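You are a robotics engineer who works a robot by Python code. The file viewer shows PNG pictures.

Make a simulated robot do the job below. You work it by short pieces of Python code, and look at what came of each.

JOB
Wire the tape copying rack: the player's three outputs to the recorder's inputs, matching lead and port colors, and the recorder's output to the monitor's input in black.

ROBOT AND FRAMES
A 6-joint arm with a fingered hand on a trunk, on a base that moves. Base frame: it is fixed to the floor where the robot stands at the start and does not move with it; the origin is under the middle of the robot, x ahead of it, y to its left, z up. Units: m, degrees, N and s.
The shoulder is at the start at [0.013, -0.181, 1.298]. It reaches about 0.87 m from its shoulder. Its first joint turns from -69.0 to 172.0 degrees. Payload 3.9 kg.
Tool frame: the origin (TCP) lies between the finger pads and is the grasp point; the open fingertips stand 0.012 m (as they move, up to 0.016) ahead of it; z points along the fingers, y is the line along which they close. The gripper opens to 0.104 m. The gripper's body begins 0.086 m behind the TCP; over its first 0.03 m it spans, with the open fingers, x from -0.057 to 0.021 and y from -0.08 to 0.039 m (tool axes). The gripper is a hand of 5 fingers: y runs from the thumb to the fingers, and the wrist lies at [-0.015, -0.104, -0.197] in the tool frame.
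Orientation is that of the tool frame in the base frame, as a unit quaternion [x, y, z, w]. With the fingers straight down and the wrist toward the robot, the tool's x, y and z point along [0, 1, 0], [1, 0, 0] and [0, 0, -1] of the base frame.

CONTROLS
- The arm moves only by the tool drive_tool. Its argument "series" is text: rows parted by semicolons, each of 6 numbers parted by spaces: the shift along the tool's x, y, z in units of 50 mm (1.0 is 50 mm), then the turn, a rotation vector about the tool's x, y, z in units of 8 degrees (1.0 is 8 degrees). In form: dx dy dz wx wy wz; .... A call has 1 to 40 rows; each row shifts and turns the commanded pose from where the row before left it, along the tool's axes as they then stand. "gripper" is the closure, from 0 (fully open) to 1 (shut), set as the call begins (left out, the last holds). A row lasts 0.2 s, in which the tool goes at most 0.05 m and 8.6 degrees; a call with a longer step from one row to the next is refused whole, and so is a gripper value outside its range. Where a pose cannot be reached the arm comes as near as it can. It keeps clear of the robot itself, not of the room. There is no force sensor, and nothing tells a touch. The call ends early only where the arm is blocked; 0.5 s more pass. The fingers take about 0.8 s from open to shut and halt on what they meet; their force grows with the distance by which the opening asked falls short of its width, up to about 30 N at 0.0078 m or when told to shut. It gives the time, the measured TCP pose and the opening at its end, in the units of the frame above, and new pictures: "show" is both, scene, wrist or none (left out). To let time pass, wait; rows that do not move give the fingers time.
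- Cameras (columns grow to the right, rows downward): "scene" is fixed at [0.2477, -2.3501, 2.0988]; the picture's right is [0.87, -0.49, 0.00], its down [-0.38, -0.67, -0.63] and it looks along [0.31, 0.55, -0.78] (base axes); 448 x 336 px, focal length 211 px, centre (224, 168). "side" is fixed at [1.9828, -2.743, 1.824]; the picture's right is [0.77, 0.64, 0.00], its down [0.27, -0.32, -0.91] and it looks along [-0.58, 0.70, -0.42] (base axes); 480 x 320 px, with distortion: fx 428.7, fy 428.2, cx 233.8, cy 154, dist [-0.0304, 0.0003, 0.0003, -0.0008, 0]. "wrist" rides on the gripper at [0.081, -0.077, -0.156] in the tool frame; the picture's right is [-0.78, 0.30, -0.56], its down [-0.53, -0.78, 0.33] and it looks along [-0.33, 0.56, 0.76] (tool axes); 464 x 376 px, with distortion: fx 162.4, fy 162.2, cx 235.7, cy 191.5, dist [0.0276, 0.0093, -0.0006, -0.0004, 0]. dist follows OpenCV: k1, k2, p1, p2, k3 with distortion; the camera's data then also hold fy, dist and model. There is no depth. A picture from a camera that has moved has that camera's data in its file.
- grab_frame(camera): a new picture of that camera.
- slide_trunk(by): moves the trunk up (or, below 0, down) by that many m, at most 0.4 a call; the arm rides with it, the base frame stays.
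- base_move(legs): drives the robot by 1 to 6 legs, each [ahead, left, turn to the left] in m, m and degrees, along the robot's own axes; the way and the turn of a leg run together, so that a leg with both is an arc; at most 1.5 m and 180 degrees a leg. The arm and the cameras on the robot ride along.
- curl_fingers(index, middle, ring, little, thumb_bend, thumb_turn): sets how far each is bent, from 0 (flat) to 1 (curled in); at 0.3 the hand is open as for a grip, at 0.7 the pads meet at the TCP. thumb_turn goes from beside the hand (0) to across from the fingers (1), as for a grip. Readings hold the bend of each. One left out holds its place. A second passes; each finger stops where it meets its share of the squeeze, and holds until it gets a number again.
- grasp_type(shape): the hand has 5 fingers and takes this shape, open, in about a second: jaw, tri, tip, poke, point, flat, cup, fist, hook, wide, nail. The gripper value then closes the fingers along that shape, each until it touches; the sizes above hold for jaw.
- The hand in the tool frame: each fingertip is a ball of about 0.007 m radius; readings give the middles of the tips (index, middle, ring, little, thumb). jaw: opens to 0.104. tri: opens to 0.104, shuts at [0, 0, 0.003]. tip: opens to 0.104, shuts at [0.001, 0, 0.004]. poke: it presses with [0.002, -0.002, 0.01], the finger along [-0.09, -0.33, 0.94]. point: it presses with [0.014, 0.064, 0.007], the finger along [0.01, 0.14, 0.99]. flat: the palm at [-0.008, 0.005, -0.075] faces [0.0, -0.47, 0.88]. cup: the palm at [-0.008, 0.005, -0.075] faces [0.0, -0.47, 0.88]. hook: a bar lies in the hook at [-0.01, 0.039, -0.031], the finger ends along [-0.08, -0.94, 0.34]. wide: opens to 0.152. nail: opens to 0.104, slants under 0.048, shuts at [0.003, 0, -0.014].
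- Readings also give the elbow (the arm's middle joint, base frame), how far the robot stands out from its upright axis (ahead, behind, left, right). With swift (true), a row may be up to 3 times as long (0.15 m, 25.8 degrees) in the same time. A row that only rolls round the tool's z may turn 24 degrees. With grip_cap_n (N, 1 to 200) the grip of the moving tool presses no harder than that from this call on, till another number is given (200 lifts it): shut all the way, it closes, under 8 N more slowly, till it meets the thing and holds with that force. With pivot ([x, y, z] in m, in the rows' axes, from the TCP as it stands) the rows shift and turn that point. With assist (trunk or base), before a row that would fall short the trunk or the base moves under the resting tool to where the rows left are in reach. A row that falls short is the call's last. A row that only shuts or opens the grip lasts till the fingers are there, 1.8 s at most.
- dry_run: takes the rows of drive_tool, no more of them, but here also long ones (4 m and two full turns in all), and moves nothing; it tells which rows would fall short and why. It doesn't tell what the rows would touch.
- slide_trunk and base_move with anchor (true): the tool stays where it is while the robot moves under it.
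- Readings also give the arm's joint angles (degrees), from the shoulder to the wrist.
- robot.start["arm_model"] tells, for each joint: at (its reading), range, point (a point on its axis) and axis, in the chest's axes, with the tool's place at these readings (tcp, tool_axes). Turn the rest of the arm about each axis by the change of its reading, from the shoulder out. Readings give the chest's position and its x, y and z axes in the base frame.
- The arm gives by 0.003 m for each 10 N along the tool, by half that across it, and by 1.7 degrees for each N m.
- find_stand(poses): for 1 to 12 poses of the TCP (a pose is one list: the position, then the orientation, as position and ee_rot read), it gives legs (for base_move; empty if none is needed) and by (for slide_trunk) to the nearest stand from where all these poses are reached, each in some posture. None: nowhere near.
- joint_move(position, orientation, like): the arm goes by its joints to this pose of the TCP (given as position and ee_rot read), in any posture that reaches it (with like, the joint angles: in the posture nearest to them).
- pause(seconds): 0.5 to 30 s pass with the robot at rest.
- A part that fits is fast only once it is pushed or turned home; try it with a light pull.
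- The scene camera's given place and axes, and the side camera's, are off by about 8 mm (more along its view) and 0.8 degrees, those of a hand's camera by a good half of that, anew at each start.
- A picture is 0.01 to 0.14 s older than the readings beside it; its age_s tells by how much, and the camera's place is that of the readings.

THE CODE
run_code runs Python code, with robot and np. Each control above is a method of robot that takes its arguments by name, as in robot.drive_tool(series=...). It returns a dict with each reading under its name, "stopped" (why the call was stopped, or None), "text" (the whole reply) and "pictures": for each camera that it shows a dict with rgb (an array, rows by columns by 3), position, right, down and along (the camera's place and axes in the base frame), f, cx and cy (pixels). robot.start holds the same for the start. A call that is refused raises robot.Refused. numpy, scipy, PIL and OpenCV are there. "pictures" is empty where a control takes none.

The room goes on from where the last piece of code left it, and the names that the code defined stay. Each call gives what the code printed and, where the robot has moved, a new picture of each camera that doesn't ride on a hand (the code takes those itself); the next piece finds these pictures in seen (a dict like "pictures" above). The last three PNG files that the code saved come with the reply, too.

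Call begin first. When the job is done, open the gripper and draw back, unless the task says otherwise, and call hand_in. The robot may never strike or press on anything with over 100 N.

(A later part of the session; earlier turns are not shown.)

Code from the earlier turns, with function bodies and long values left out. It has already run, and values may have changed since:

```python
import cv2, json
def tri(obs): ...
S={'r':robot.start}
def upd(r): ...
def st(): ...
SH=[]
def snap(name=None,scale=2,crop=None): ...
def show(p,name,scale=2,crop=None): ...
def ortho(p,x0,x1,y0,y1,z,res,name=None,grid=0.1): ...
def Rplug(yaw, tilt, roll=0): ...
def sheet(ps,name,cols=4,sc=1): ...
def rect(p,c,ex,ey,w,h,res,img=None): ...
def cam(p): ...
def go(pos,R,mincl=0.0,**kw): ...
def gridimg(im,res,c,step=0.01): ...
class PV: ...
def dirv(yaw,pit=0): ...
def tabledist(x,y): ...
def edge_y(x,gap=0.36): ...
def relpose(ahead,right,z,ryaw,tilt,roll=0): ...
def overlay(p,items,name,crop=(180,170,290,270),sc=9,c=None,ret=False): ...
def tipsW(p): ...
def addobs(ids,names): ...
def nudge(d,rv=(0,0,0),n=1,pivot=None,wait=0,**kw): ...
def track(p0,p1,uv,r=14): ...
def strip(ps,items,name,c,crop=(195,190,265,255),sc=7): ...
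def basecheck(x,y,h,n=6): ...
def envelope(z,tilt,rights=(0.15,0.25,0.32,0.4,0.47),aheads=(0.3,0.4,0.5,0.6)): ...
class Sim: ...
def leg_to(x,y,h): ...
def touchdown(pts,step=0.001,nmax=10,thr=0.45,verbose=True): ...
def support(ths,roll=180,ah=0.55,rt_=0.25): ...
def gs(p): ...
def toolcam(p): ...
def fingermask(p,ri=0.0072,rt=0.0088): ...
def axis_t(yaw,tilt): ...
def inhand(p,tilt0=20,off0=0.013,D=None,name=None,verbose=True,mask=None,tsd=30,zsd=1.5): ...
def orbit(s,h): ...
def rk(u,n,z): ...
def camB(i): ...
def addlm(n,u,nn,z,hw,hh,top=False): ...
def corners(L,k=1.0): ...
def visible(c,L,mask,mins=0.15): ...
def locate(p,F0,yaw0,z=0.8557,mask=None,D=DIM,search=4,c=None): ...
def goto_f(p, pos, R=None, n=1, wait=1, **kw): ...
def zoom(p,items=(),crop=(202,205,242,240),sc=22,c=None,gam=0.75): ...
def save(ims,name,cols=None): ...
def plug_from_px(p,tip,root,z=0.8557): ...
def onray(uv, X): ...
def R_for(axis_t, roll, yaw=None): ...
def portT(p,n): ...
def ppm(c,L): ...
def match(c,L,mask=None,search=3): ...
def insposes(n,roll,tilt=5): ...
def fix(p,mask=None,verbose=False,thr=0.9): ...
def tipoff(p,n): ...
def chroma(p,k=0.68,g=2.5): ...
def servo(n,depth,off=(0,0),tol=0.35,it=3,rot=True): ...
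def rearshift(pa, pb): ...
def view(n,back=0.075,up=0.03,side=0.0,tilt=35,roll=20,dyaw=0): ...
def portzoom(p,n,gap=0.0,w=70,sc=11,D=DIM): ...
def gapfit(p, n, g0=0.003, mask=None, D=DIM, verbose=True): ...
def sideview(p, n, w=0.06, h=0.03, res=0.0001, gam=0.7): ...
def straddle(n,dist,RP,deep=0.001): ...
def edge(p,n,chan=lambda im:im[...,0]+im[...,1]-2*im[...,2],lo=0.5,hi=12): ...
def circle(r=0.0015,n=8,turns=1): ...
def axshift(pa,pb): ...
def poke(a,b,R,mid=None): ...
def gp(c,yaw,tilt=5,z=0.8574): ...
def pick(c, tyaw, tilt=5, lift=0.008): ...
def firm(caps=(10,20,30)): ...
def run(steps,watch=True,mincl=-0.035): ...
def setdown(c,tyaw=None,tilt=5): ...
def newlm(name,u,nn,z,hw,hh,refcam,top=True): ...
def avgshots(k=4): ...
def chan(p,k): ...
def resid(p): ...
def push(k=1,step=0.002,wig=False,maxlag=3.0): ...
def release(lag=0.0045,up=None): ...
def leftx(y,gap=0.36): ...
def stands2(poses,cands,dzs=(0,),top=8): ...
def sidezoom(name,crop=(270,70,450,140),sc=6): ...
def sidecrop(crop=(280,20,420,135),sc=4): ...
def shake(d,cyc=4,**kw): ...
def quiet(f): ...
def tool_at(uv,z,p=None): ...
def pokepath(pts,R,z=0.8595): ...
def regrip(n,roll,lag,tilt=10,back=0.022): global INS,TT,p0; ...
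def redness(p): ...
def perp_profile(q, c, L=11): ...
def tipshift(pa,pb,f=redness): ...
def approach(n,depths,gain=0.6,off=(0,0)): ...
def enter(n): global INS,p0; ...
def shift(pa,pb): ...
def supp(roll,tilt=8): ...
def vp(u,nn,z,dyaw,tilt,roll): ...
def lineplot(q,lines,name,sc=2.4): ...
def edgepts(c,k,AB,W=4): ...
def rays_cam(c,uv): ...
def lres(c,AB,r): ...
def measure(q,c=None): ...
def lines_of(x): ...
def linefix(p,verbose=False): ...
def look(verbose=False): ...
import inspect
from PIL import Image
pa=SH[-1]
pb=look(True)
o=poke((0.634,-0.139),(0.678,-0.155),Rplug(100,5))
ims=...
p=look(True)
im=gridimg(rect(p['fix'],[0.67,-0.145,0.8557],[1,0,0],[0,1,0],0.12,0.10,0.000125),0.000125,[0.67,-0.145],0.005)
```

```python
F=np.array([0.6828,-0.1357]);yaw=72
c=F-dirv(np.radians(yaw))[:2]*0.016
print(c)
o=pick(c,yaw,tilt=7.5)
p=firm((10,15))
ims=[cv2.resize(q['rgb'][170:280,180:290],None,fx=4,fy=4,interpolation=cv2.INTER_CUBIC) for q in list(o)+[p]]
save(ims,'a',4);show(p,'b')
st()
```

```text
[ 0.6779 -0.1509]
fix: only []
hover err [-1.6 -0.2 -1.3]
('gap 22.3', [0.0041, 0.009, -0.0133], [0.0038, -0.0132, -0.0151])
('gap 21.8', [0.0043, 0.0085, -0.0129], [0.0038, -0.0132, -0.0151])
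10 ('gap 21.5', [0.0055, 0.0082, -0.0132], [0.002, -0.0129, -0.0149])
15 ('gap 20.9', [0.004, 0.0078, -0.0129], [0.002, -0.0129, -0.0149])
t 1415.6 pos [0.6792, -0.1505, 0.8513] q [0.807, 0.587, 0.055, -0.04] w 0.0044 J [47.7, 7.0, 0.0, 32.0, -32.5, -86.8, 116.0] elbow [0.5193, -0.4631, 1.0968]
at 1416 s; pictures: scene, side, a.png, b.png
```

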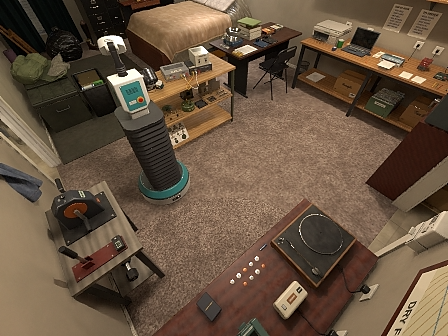

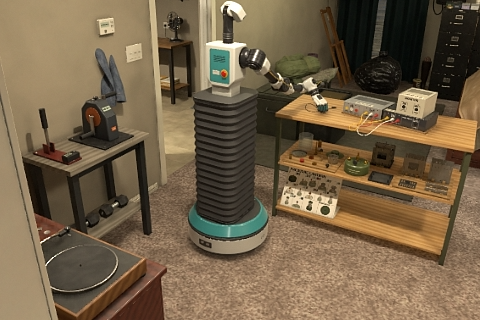

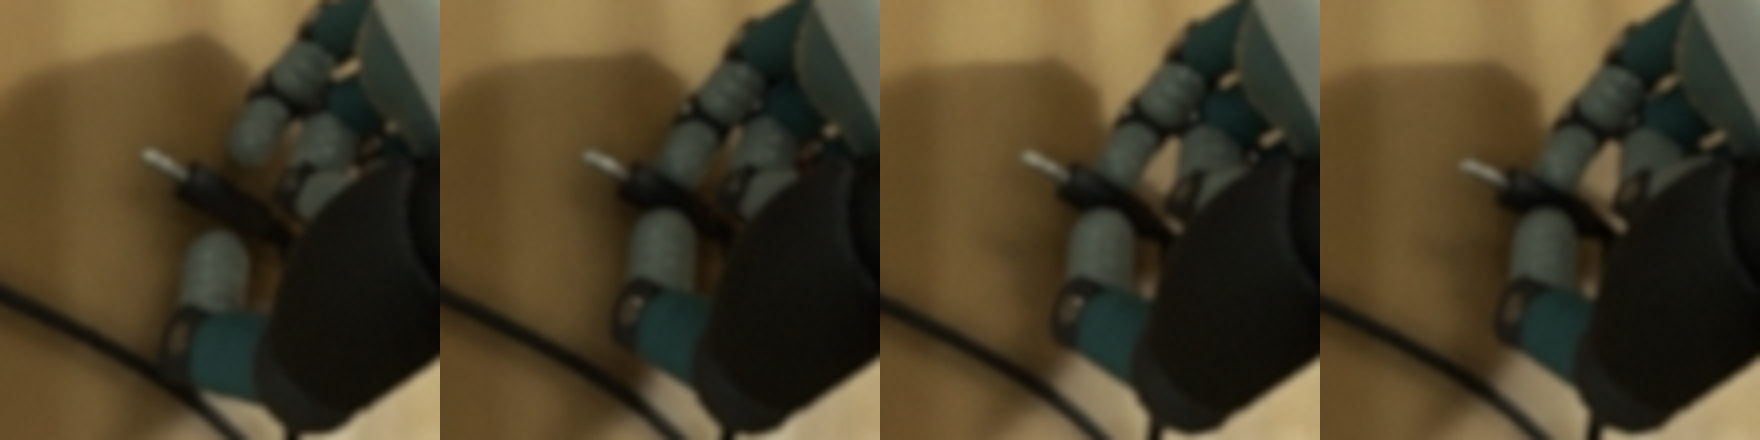

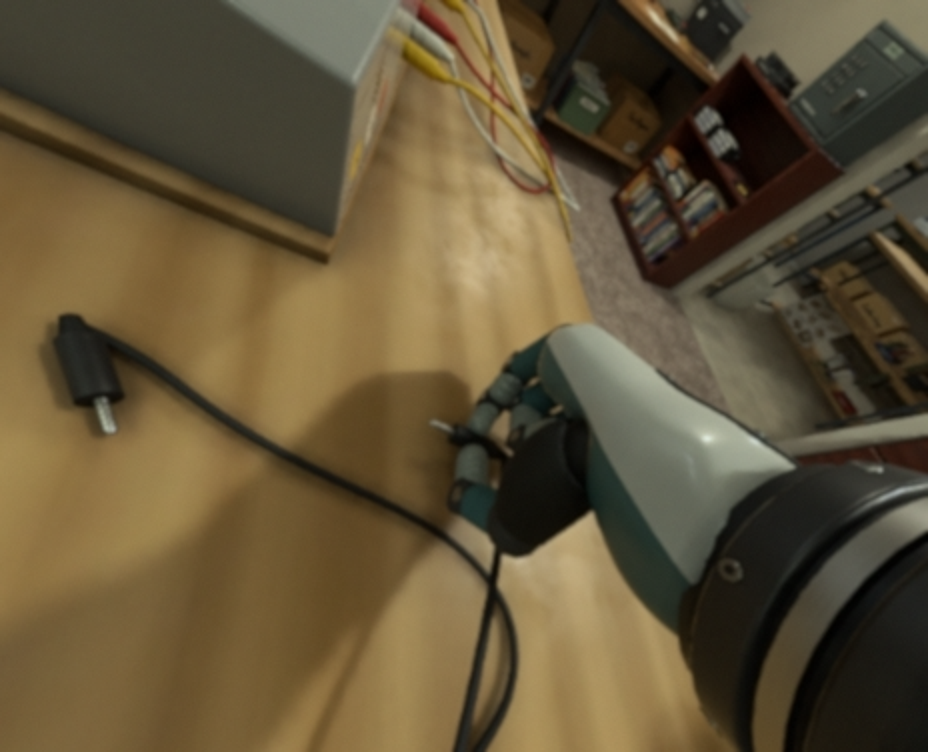

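```python
print([m for m in dir(Sim) if not m.startswith('__')])
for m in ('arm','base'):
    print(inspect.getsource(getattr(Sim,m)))
s=Sim().arm(*gp((0.675,-0.15),80,12,z=0.92)).arm(*gp((0.67,-0.15),95,28,z=1.02)).arm(*gp((0.67,-0.15),100,45,z=1.15)).arm(*gp((0.67,-0.15),100,58,z=1.28)).arm(*gp((0.67,-0.15),100,68,z=1.40)).arm(*gp((0.67,-0.15),100,72,z=1.48))
print(s.ok)
```

```text
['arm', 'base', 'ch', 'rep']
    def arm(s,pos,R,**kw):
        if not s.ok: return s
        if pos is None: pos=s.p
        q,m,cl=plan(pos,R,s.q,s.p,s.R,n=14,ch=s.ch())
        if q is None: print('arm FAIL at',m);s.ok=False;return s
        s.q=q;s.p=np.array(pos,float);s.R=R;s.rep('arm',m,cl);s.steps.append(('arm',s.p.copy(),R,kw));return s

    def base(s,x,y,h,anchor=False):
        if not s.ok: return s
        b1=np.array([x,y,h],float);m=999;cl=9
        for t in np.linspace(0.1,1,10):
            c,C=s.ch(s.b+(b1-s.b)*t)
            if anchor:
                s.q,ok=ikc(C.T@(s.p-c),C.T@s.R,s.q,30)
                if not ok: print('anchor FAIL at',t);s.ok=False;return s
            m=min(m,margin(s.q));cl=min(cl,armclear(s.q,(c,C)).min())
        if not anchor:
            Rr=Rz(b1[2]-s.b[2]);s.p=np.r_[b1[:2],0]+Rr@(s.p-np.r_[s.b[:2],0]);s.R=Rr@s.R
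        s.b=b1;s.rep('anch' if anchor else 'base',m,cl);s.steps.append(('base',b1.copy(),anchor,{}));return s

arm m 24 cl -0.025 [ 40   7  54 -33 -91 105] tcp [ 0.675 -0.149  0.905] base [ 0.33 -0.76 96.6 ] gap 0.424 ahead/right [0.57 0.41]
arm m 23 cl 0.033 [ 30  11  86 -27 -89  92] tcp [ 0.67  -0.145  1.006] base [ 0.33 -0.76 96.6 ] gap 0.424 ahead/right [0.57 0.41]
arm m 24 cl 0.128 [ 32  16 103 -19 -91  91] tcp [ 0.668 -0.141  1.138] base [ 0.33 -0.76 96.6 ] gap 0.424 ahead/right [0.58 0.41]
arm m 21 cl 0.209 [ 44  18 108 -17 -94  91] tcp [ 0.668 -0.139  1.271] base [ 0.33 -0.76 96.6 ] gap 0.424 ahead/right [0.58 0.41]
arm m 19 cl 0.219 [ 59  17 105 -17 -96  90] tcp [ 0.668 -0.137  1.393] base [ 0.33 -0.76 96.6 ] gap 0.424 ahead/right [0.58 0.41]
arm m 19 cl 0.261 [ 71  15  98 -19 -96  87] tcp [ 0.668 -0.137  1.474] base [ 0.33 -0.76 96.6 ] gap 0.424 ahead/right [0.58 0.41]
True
at 1416 s; pictures: none, as the robot has not moved
```

```python
LIFT=s.steps
ps=run(LIFT[:3])
sheet(ps,'a',3)
```

```text
arm 1416.9 [0.6752, -0.1492, 0.9049] [0.3296, -0.7595, 96.6] gap 19.0 [ 40   7   0  56 -33 -93 104]
arm 1418.6 [0.6701, -0.1468, 1.0055] [0.3296, -0.7595, 96.6] gap 19.0 [ 30  11   0  88 -27 -90  91]
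arm 1420.8 [0.6674, -0.1412, 1.1403] [0.3296, -0.7595, 96.6] gap 19.0 [ 33  16   0 105 -19 -92  91]
at 1421 s; pictures: scene, side, a.png
```

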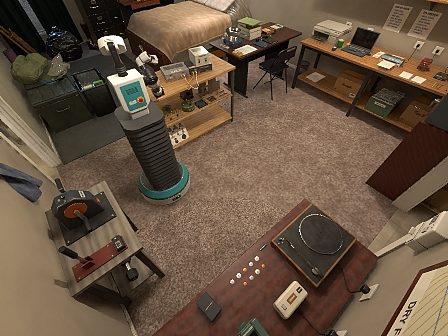

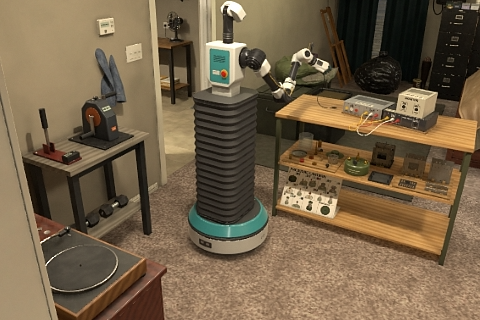

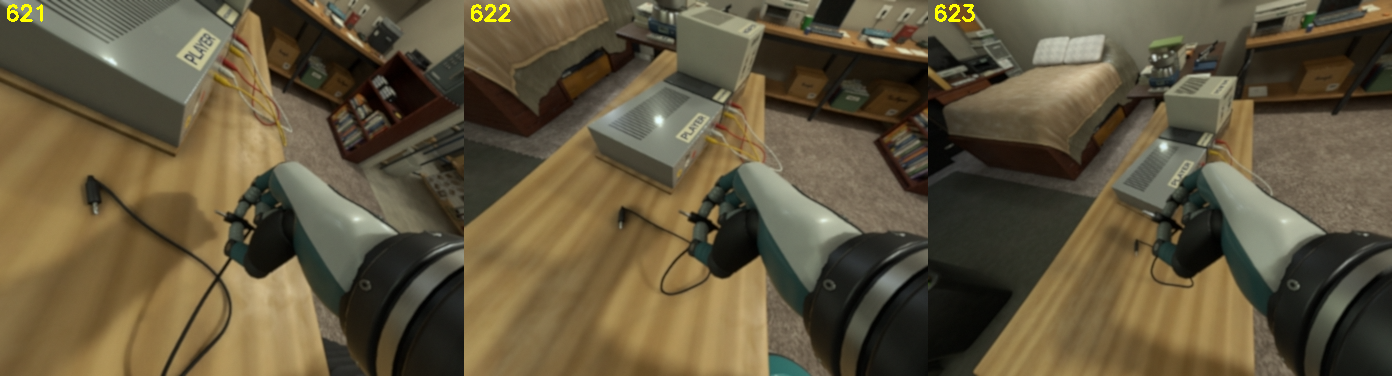

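```python
ims=[cv2.resize(np.clip((q['rgb'][185:255,200:270]/255.)**0.7*255*1.2,0,255).astype('u1'),None,fx=6,fy=6,interpolation=cv2.INTER_CUBIC) for q in [SH[620]]+ps]
save(ims,'a',4)
for q in [SH[620]]+ps: print(gs(q))
Image.fromarray(sidecrop()).save('b.png')
```

```text
('gap 20.9', [0.004, 0.0078, -0.0129], [0.002, -0.0129, -0.0149])
('gap 19.2', [0.004, 0.0078, -0.0129], [0.0018, -0.0112, -0.015])
('gap 19.2', [0.004, 0.0078, -0.0129], [0.0018, -0.0112, -0.015])
('gap 19.2', [0.004, 0.0078, -0.0129], [0.0018, -0.0112, -0.015])
at 1424 s; pictures: a.png, b.png
```

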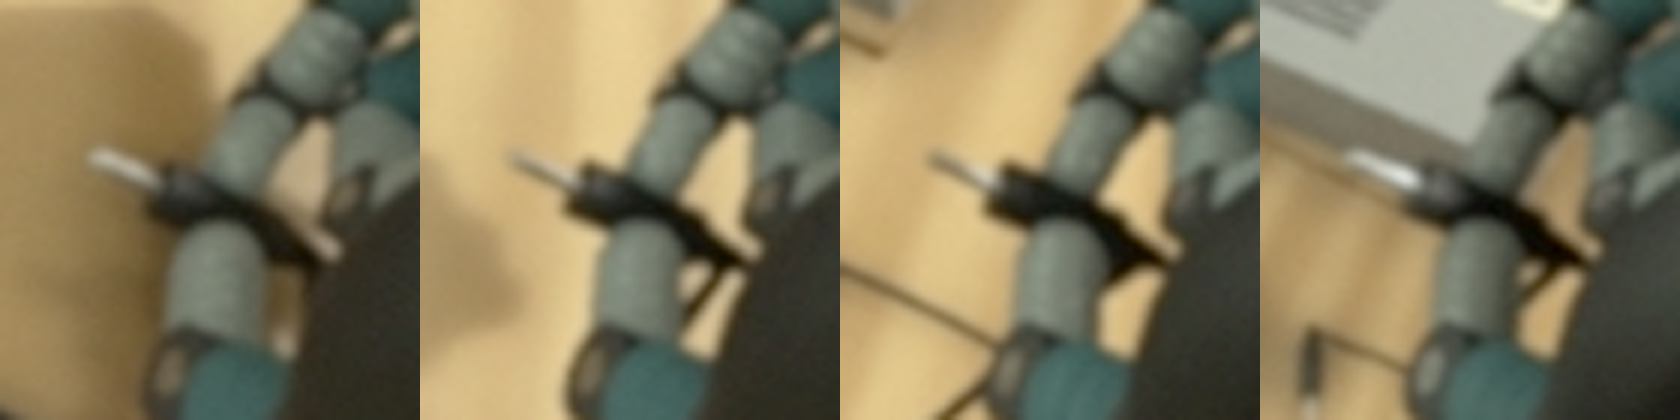

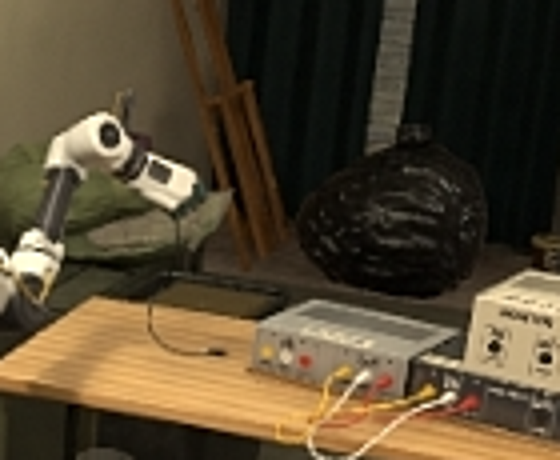

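```python
ims=[];ps=[]
for k in LIFT[3:]:
    ps+=run([k]);ims.append(sidecrop((280,0,420,135),4))
save(ims,'b',3);sheet(ps,'a',3)
for q in ps: print(gs(q))
```

```text
off by 0.003164619965322789 0.3130107662986387 time: 1430.1
position: [0.6703, -0.1388, 1.2684]
ee_rot: [0.563, 0.67, 0.309, -0.371]
gripper_width: 0.0042
shape: nail
bend: [0.75, 1.0, 1.0, 1.0, 0.5, 1.0]
fingertips: [[0.004, 0.0078, -0.0129], [-0.0082, -0.0027, -0.0595], [-0.0259, -0.0044, -0.0647], [-0.0369, -0.0049, -0.0701], [0.0018, -0.0112, -0.015]]
joint angles: [44.5, 17.7, 0.0, 108.7, -17.3, -95.4, 91.0]
elbow: [0.5788, -0.4718, 1.091
arm 1430.1 [0.6703, -0.1388, 1.2684] [0.3296, -0.7595, 96.6] gap 19.0 [ 44  18   0 109 -17 -95  91]
arm 1432.1 [0.6665, -0.138, 1.3926] [0.3296, -0.7595, 96.6] gap 19.0 [ 60  16   0 105 -18 -96  89]
arm 1433.8 [0.6685, -0.138, 1.476] [0.3296, -0.7595, 96.6] gap 19.0 [ 72  14   0  98 -20 -96  87]
('gap 19.2', [0.004, 0.0078, -0.0129], [0.0018, -0.0112, -0.015])
('gap 19.2', [0.004, 0.0078, -0.0129], [0.0018, -0.0112, -0.015])
('gap 19.2', [0.004, 0.0078, -0.0129], [0.0018, -0.0112, -0.015])
at 1434 s; pictures: scene, side, b.png, a.png
```

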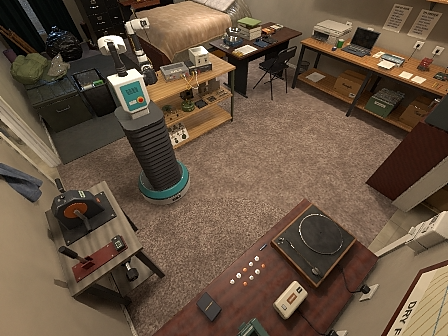

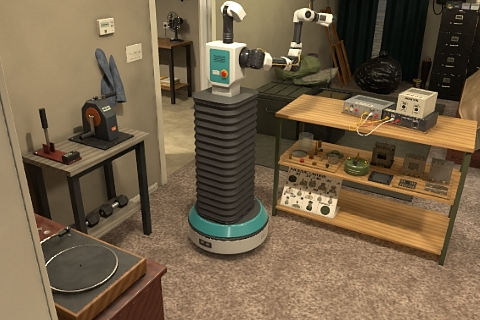

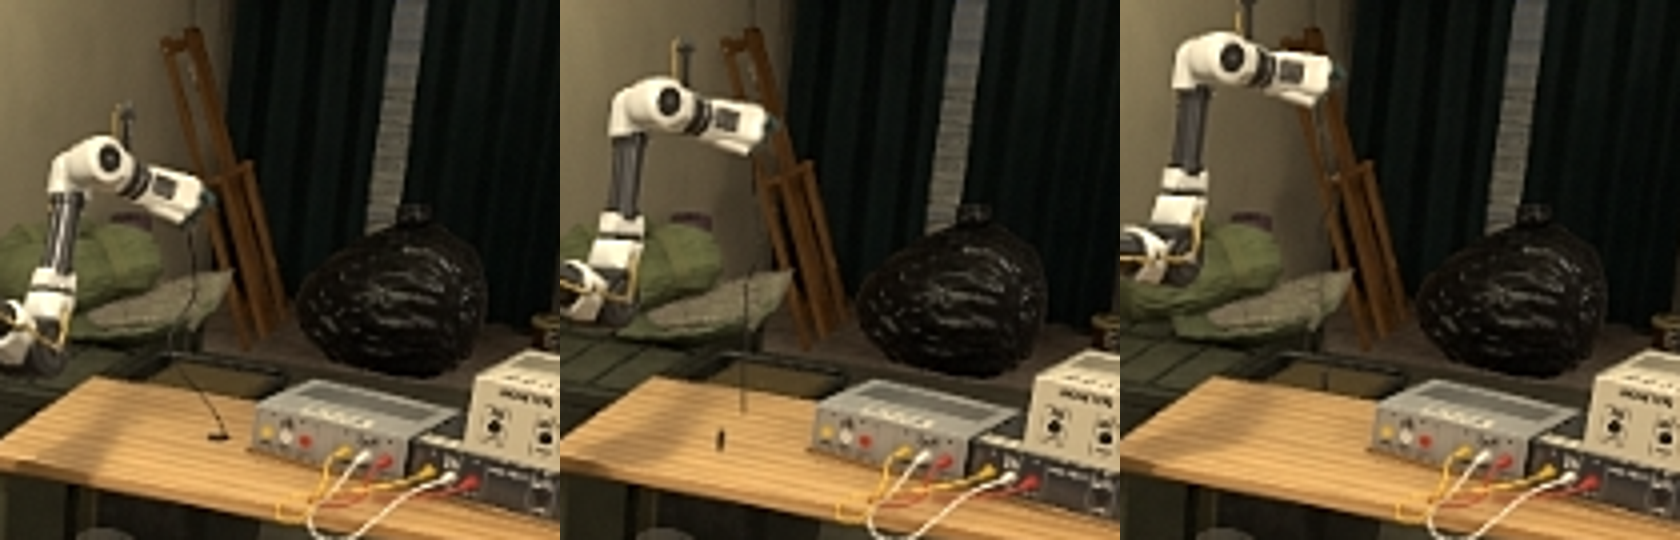

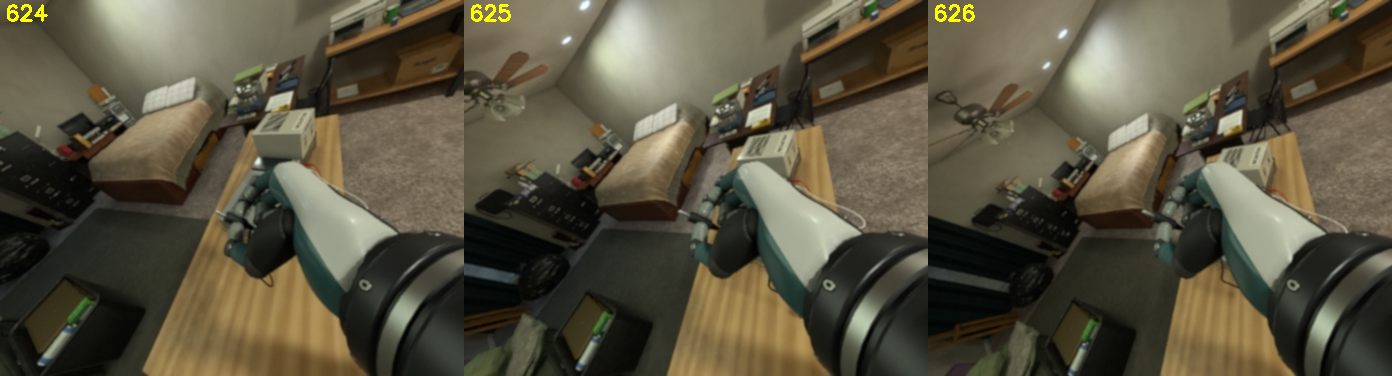

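```python
s=Sim().arm(*gp((0.67,-0.17),100,73,z=1.52))
assert s.ok
run(s.steps)
upd(robot.pause(seconds=3))
p=snap()
Image.fromarray(sidecrop((280,0,420,135),6)).save('b.png')
ortho(cam(p),1.1,1.9,-0.35,0.5,0.85,0.001,'a',0.1)
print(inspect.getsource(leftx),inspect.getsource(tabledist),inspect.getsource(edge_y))
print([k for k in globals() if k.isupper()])
```

```text
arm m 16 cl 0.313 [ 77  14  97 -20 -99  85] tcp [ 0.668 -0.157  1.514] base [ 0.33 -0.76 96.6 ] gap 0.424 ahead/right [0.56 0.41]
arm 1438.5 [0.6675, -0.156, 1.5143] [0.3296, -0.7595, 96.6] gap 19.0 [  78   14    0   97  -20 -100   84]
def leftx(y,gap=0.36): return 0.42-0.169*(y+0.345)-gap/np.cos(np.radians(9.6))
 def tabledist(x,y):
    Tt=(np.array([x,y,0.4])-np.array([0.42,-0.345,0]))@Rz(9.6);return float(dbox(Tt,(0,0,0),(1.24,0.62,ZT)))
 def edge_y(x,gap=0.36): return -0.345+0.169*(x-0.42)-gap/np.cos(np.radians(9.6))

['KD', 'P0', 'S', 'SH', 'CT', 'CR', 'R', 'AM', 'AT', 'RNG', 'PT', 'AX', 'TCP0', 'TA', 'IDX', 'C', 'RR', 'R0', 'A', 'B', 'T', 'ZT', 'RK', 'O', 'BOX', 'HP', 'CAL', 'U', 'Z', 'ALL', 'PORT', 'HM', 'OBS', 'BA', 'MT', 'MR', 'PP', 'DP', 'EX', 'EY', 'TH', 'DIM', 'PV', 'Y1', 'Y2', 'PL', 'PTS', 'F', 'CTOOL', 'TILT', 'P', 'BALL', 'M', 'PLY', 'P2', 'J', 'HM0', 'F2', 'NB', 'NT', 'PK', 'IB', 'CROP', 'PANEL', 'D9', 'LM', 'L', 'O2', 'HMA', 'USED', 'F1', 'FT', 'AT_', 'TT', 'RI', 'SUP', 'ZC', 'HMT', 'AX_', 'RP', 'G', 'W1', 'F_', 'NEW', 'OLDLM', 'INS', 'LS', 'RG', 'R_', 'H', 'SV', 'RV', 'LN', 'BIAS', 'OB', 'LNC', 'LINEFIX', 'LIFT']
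at 1442 s; pictures: scene, side, b.png, a.png
```

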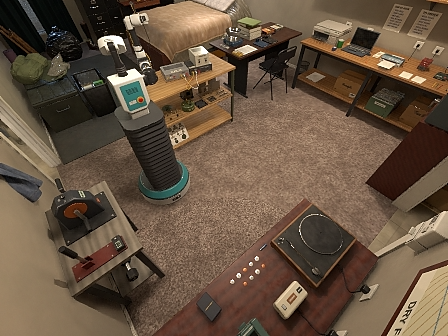

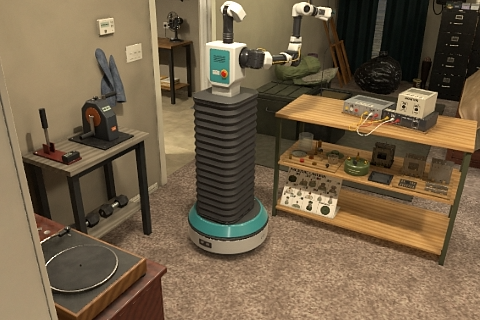

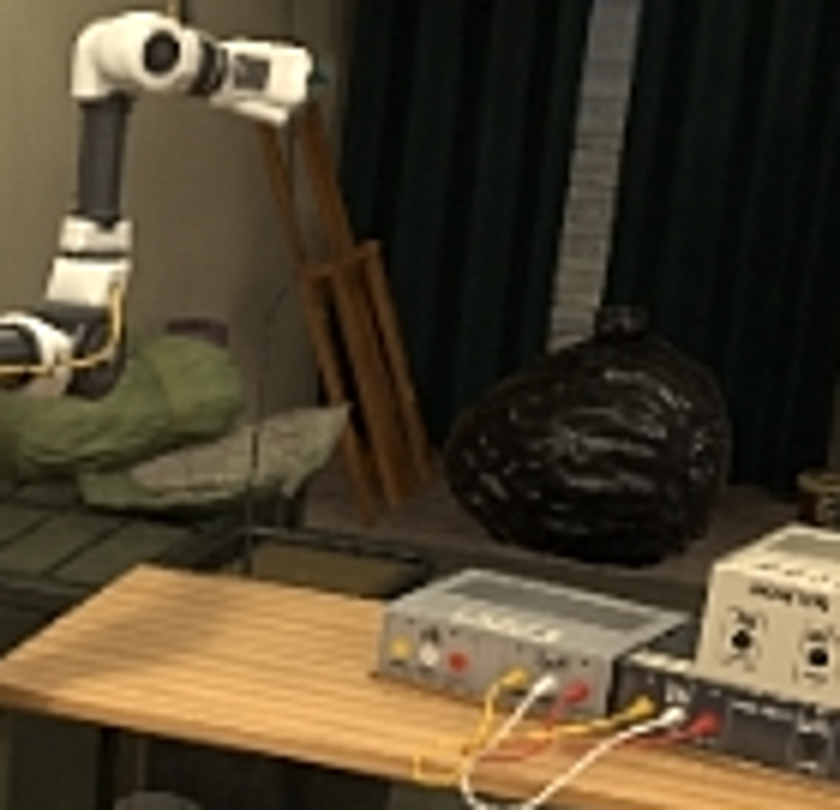

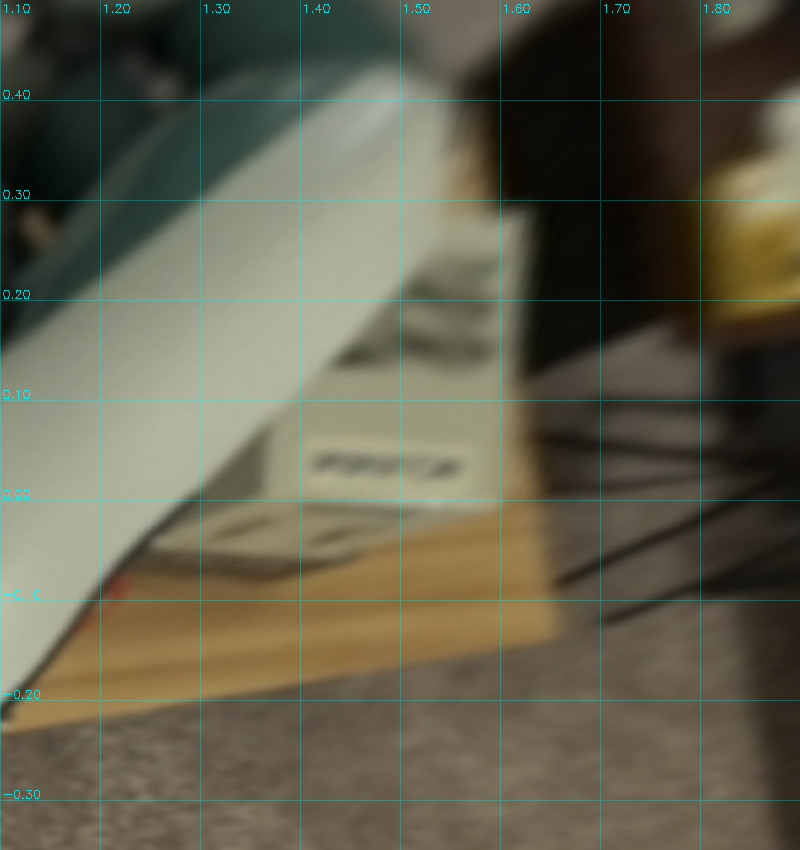

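```python
s=Sim().base(0.62,-0.765,96.6).base(1.07,-0.76,96.6)
assert s.ok
ims=[]
for k in s.steps:
    ps=run([k]);upd(robot.pause(seconds=1.5));ims.append(sidecrop((320,0,480,150),5))
save(ims,'b');p=snap();show(p,'a');print(gs(p))
```

```text
base m 15 cl 0.348 [  78   14   97  -20 -100   84] tcp [ 0.958 -0.161  1.514] base [ 0.62  -0.765 96.6  ] gap 0.447 ahead/right [0.56 0.41]
base m 15 cl 0.292 [  78   14   97  -20 -100   84] tcp [ 1.408 -0.156  1.514] base [ 1.07 -0.76 96.6 ] gap 0.518 ahead/right [0.56 0.41]
base 1444.6 [0.9579, -0.161, 1.5125] [0.6175, -0.7631, 96.9] gap 20.4 [  78   14    0   97  -20 -100   84]
base 1450.3 [1.4073, -0.1599, 1.513] [1.0686, -0.761, 96.3] gap 20.0 [  78   14    0   97  -20 -100   84]
('gap 20.2', [0.004, 0.0078, -0.0129], [0.0022, -0.0122, -0.0153])
at 1452 s; pictures: scene, side, b.png, a.png
```

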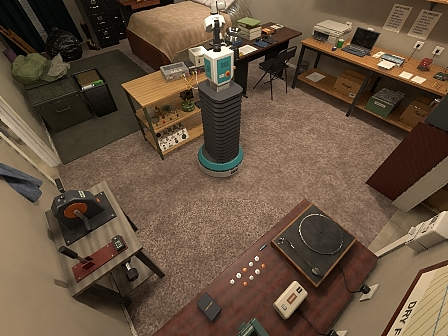

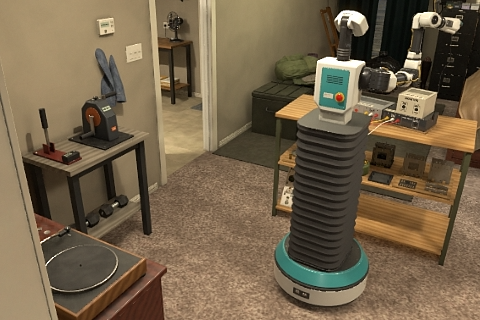

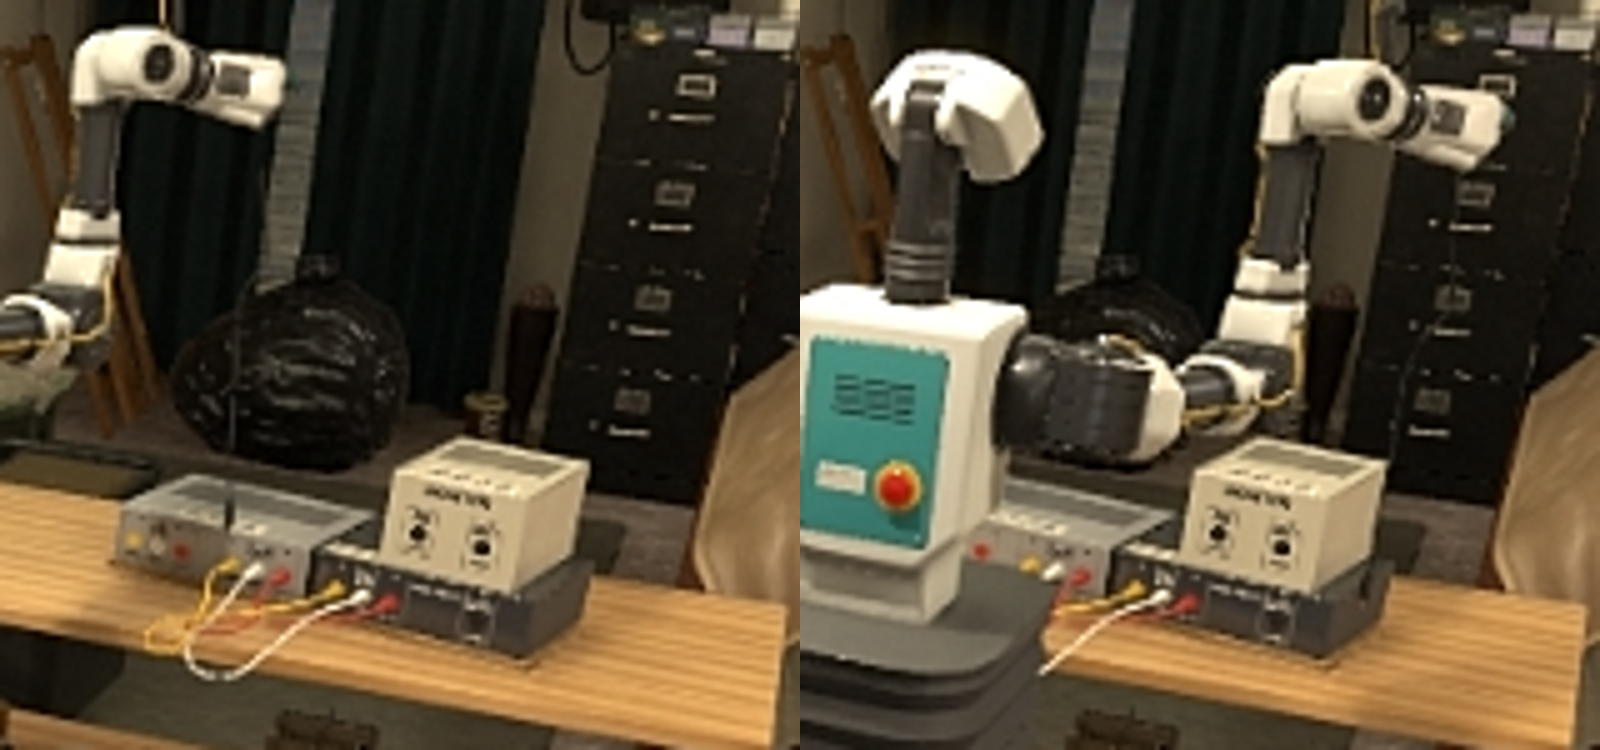

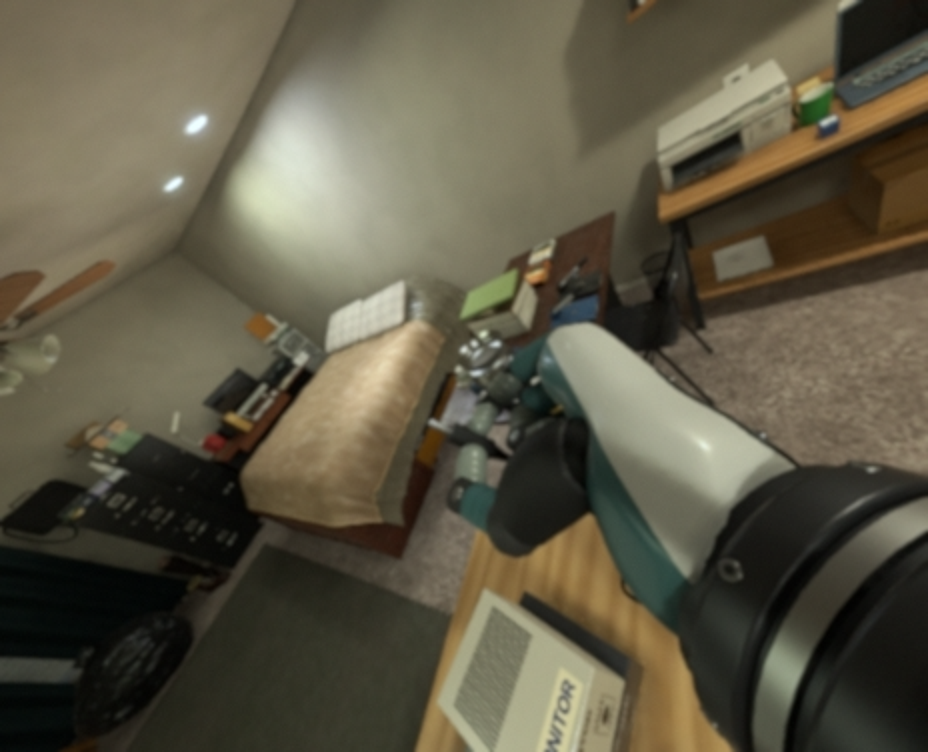

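```python
s=Sim().base(1.21,-0.615,97).arm(*gp((1.535,0.11),100,72,z=1.48)).arm(*gp((1.535,0.11),100,66,z=1.40)).arm(*gp((1.535,0.06),100,60,z=1.345)).arm(*gp((1.535,0.0),100,54,z=1.27)).arm(*gp((1.53,-0.05),100,45,z=1.18)).arm(*gp((1.52,-0.09),100,35,z=1.09))
print(s.ok)
```

```text
base m 15 cl 0.2 [  78   14   97  -20 -100   84] tcp [ 1.542 -0.01   1.512] base [ 1.21  -0.615 97.   ] gap 0.398 ahead/right [0.56 0.4 ]
arm m 19 cl 0.189 [ 79  10  68 -25 -75  95] tcp [1.533 0.123 1.474] base [ 1.21  -0.615 97.   ] gap 0.398 ahead/right [0.69 0.41]
arm m 33 cl 0.168 [ 70  11  74 -24 -78  94] tcp [1.533 0.122 1.392] base [ 1.21  -0.615 97.   ] gap 0.398 ahead/right [0.69 0.41]
arm m 27 cl 0.156 [ 60  12  89 -22 -88  89] tcp [1.533 0.071 1.336] base [ 1.21  -0.615 97.   ] gap 0.398 ahead/right [0.64 0.4 ]
arm m 18 cl 0.15 [ 45  14 106 -20 -97  88] tcp [1.533 0.01  1.26 ] base [ 1.21  -0.615 97.   ] gap 0.398 ahead/right [0.58 0.4 ]
arm m 14 cl 0.156 [  32   14  115  -21 -101   87] tcp [ 1.528 -0.041  1.168] base [ 1.21  -0.615 97.   ] gap 0.398 ahead/right [0.53 0.39]
arm m 14 cl 0.138 [  20   11  117  -25 -101   85] tcp [ 1.519 -0.083  1.077] base [ 1.21  -0.615 97.   ] gap 0.398 ahead/right [0.49 0.37]
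True
at 1452 s; pictures: none, as the robot has not moved
```

```python
LAY=s.steps
ims=[];ps=[]
for k in LAY[:3]:
    ps+=run([k]);upd(robot.pause(seconds=1.5));ims.append(sidecrop((400,0,480,150),6))
save(ims,'b');sheet(ps,'a',3)
```

```text
base 1454.1 [1.5415, -0.0054, 1.5103] [1.2075, -0.615, 97.6] gap 20.0 [  78   14    0   97  -20 -100   84]
arm 1457.9 [1.5328, 0.122, 1.4743] [1.2074, -0.6151, 97.6] gap 19.6 [ 80  11   0  69 -25 -76  94]
arm 1461.1 [1.5328, 0.1231, 1.3927] [1.2074, -0.6151, 97.6] gap 19.6 [ 70  11   0  75 -24 -78  93]
at 1463 s; pictures: scene, side, b.png, a.png
```

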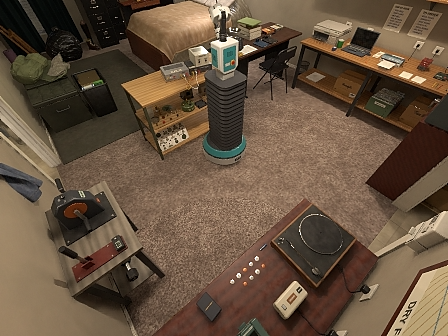

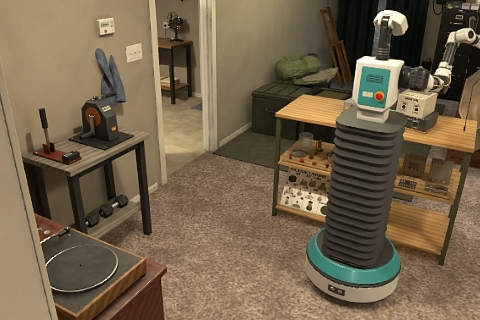

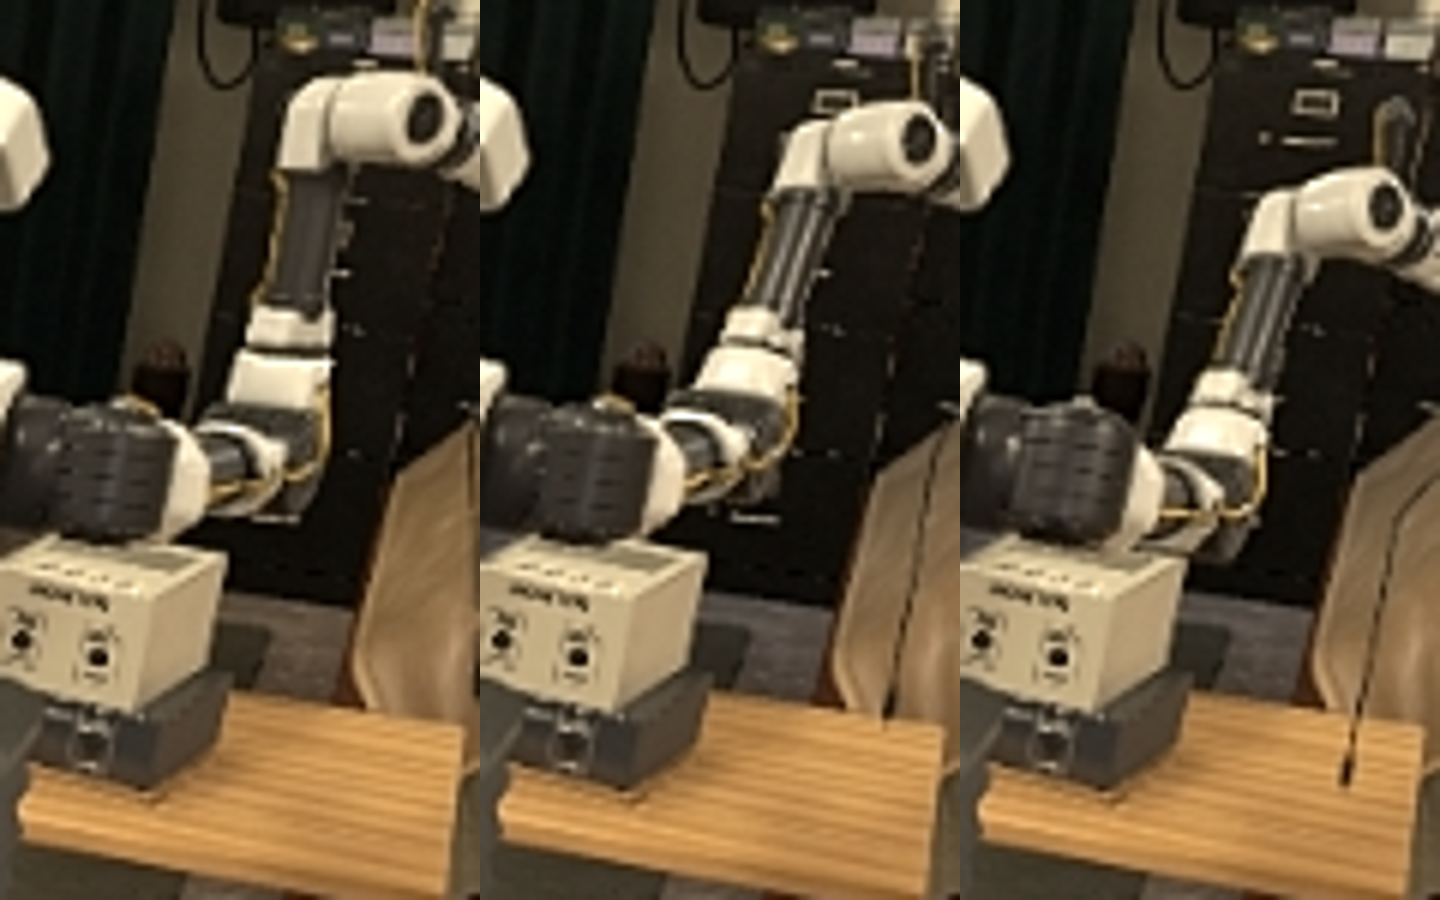

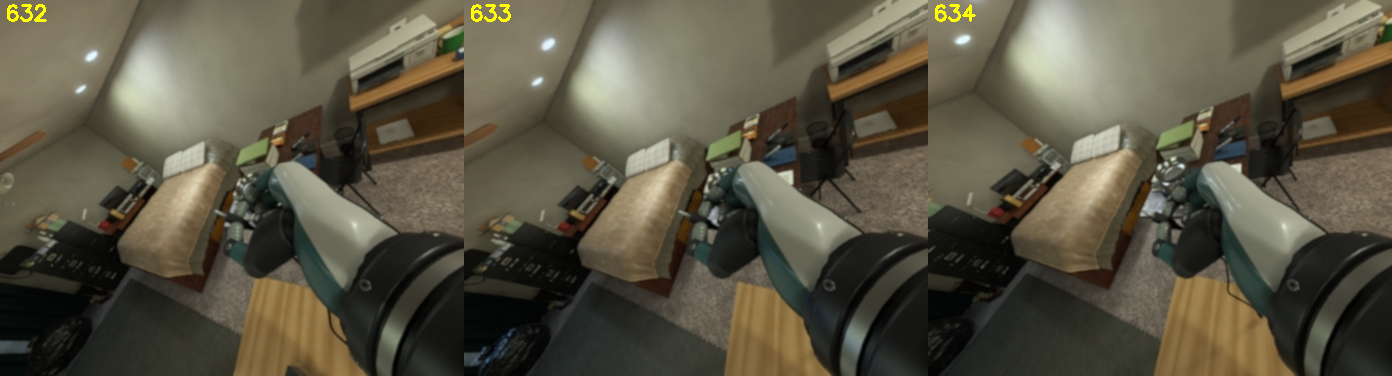

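```python
sd=robot.grab_frame(camera='side')['pictures']['side']
print(tri([(sd,400+(1344-960)/6,785/6),(cam(SH[-1]),331,316)]))
ims=[];ps=[]
for k in LAY[3:6]:
    ps+=run([k]);upd(robot.pause(seconds=0.5));ims.append(sidecrop((400,0,480,150),6))
save(ims,'b');sheet(ps,'a',3)
ortho(cam(ps[-1]),1.3,1.7,-0.2,0.3,0.853,0.0006,'c',0.05)
```

```text
(array([1.5229, 0.0811, 0.8447]), [0.0189, 0.0189])
arm 1464.1 [1.5324, 0.0711, 1.3358] [1.2074, -0.6151, 97.6] gap 19.6 [ 60  13   0  90 -22 -89  89]
arm 1466.4 [1.5344, 0.0102, 1.2595] [1.2074, -0.6151, 97.6] gap 19.6 [ 46  16   0 106 -20 -98  88]
arm 1468.9 [1.5281, -0.0414, 1.1691] [1.2074, -0.6151, 97.6] gap 19.6 [  32   16    0  116  -21 -102   87]
at 1470 s; pictures: scene, side, b.png, a.png, c.png
```

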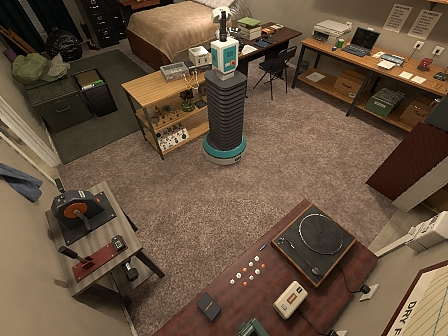

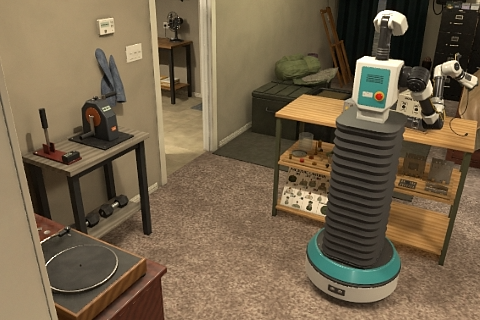

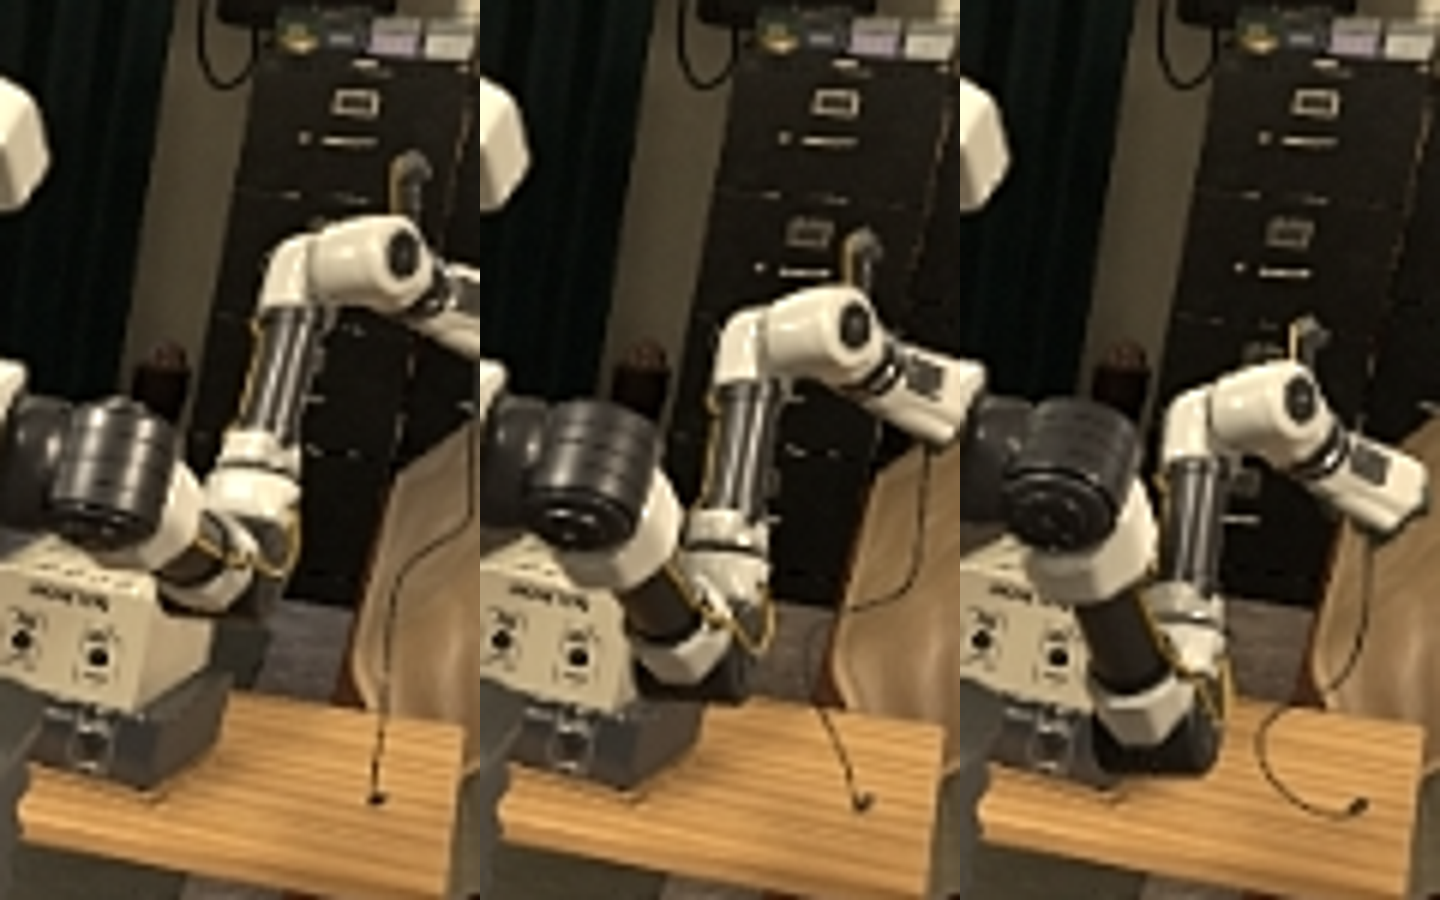

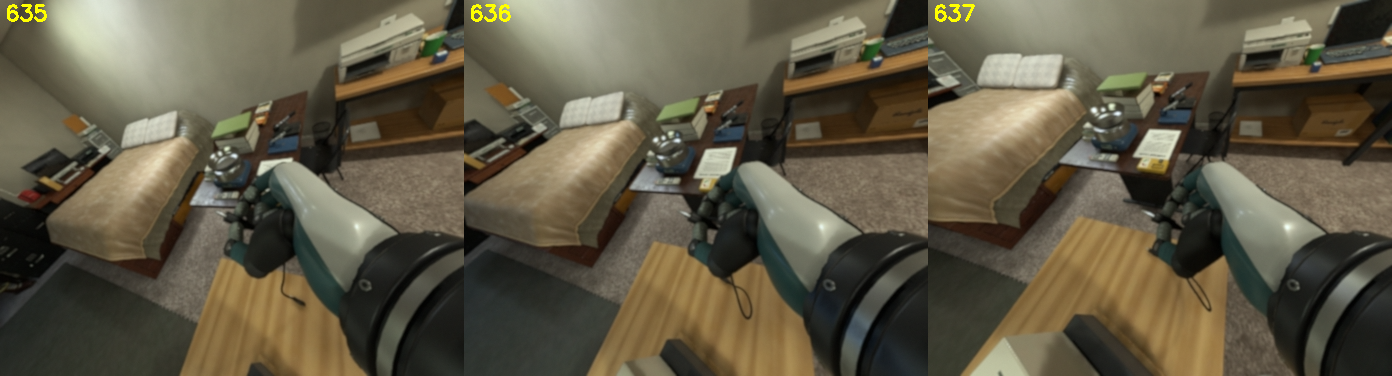

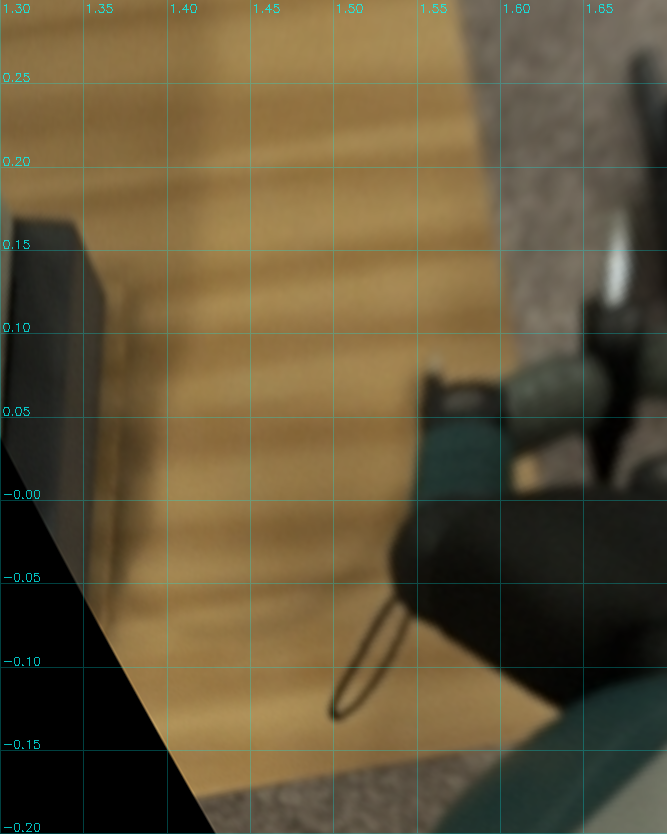

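```python
s=Sim().base(1.17,-0.73,98,True).arm(*gp((1.47,-0.13),95,32,z=1.09))
print(s.ok)
ps=run(s.steps)
p=look(True)
def ih(q,sc=7): return cv2.resize(np.clip((q['rgb'][190:245,200:265]/255.)**0.7*255*1.1,0,255).astype('u1'),None,fx=sc,fy=sc,interpolation=cv2.INTER_CUBIC)
save([ih(SH[621]),ih(SH[622]),ih(p)],'a');show(p,'b');print(gs(p))
ortho(p['fix'],1.25,1.7,-0.25,0.2,0.853,0.0006,'c',0.05)
```

```text
anch m 15 cl 0.181 [ 45  18  86 -17 -85  90] tcp [ 1.528 -0.041  1.169] base [ 1.17 -0.73 98.  ] gap 0.505 ahead/right [0.63 0.45]
arm m 18 cl 0.101 [ 33   7  96 -32 -97  88] tcp [ 1.469 -0.124  1.077] base [ 1.17 -0.73 98.  ] gap 0.505 ahead/right [0.56 0.38]
True
base 1476.3 [1.5305, -0.0416, 1.1684] [1.1692, -0.7301, 98.1] gap 19.6 [ 45  18   0  87 -18 -86  90]
arm 1478.5 [1.4698, -0.1249, 1.0785] [1.1692, -0.7301, 98.1] gap 19.6 [ 34   6   0  97 -32 -98  87]
fix: only []
('gap 19.8', [0.004, 0.0078, -0.0129], [0.0019, -0.0118, -0.0144])
at 1479 s; pictures: scene, side, a.png, b.png, c.png
```

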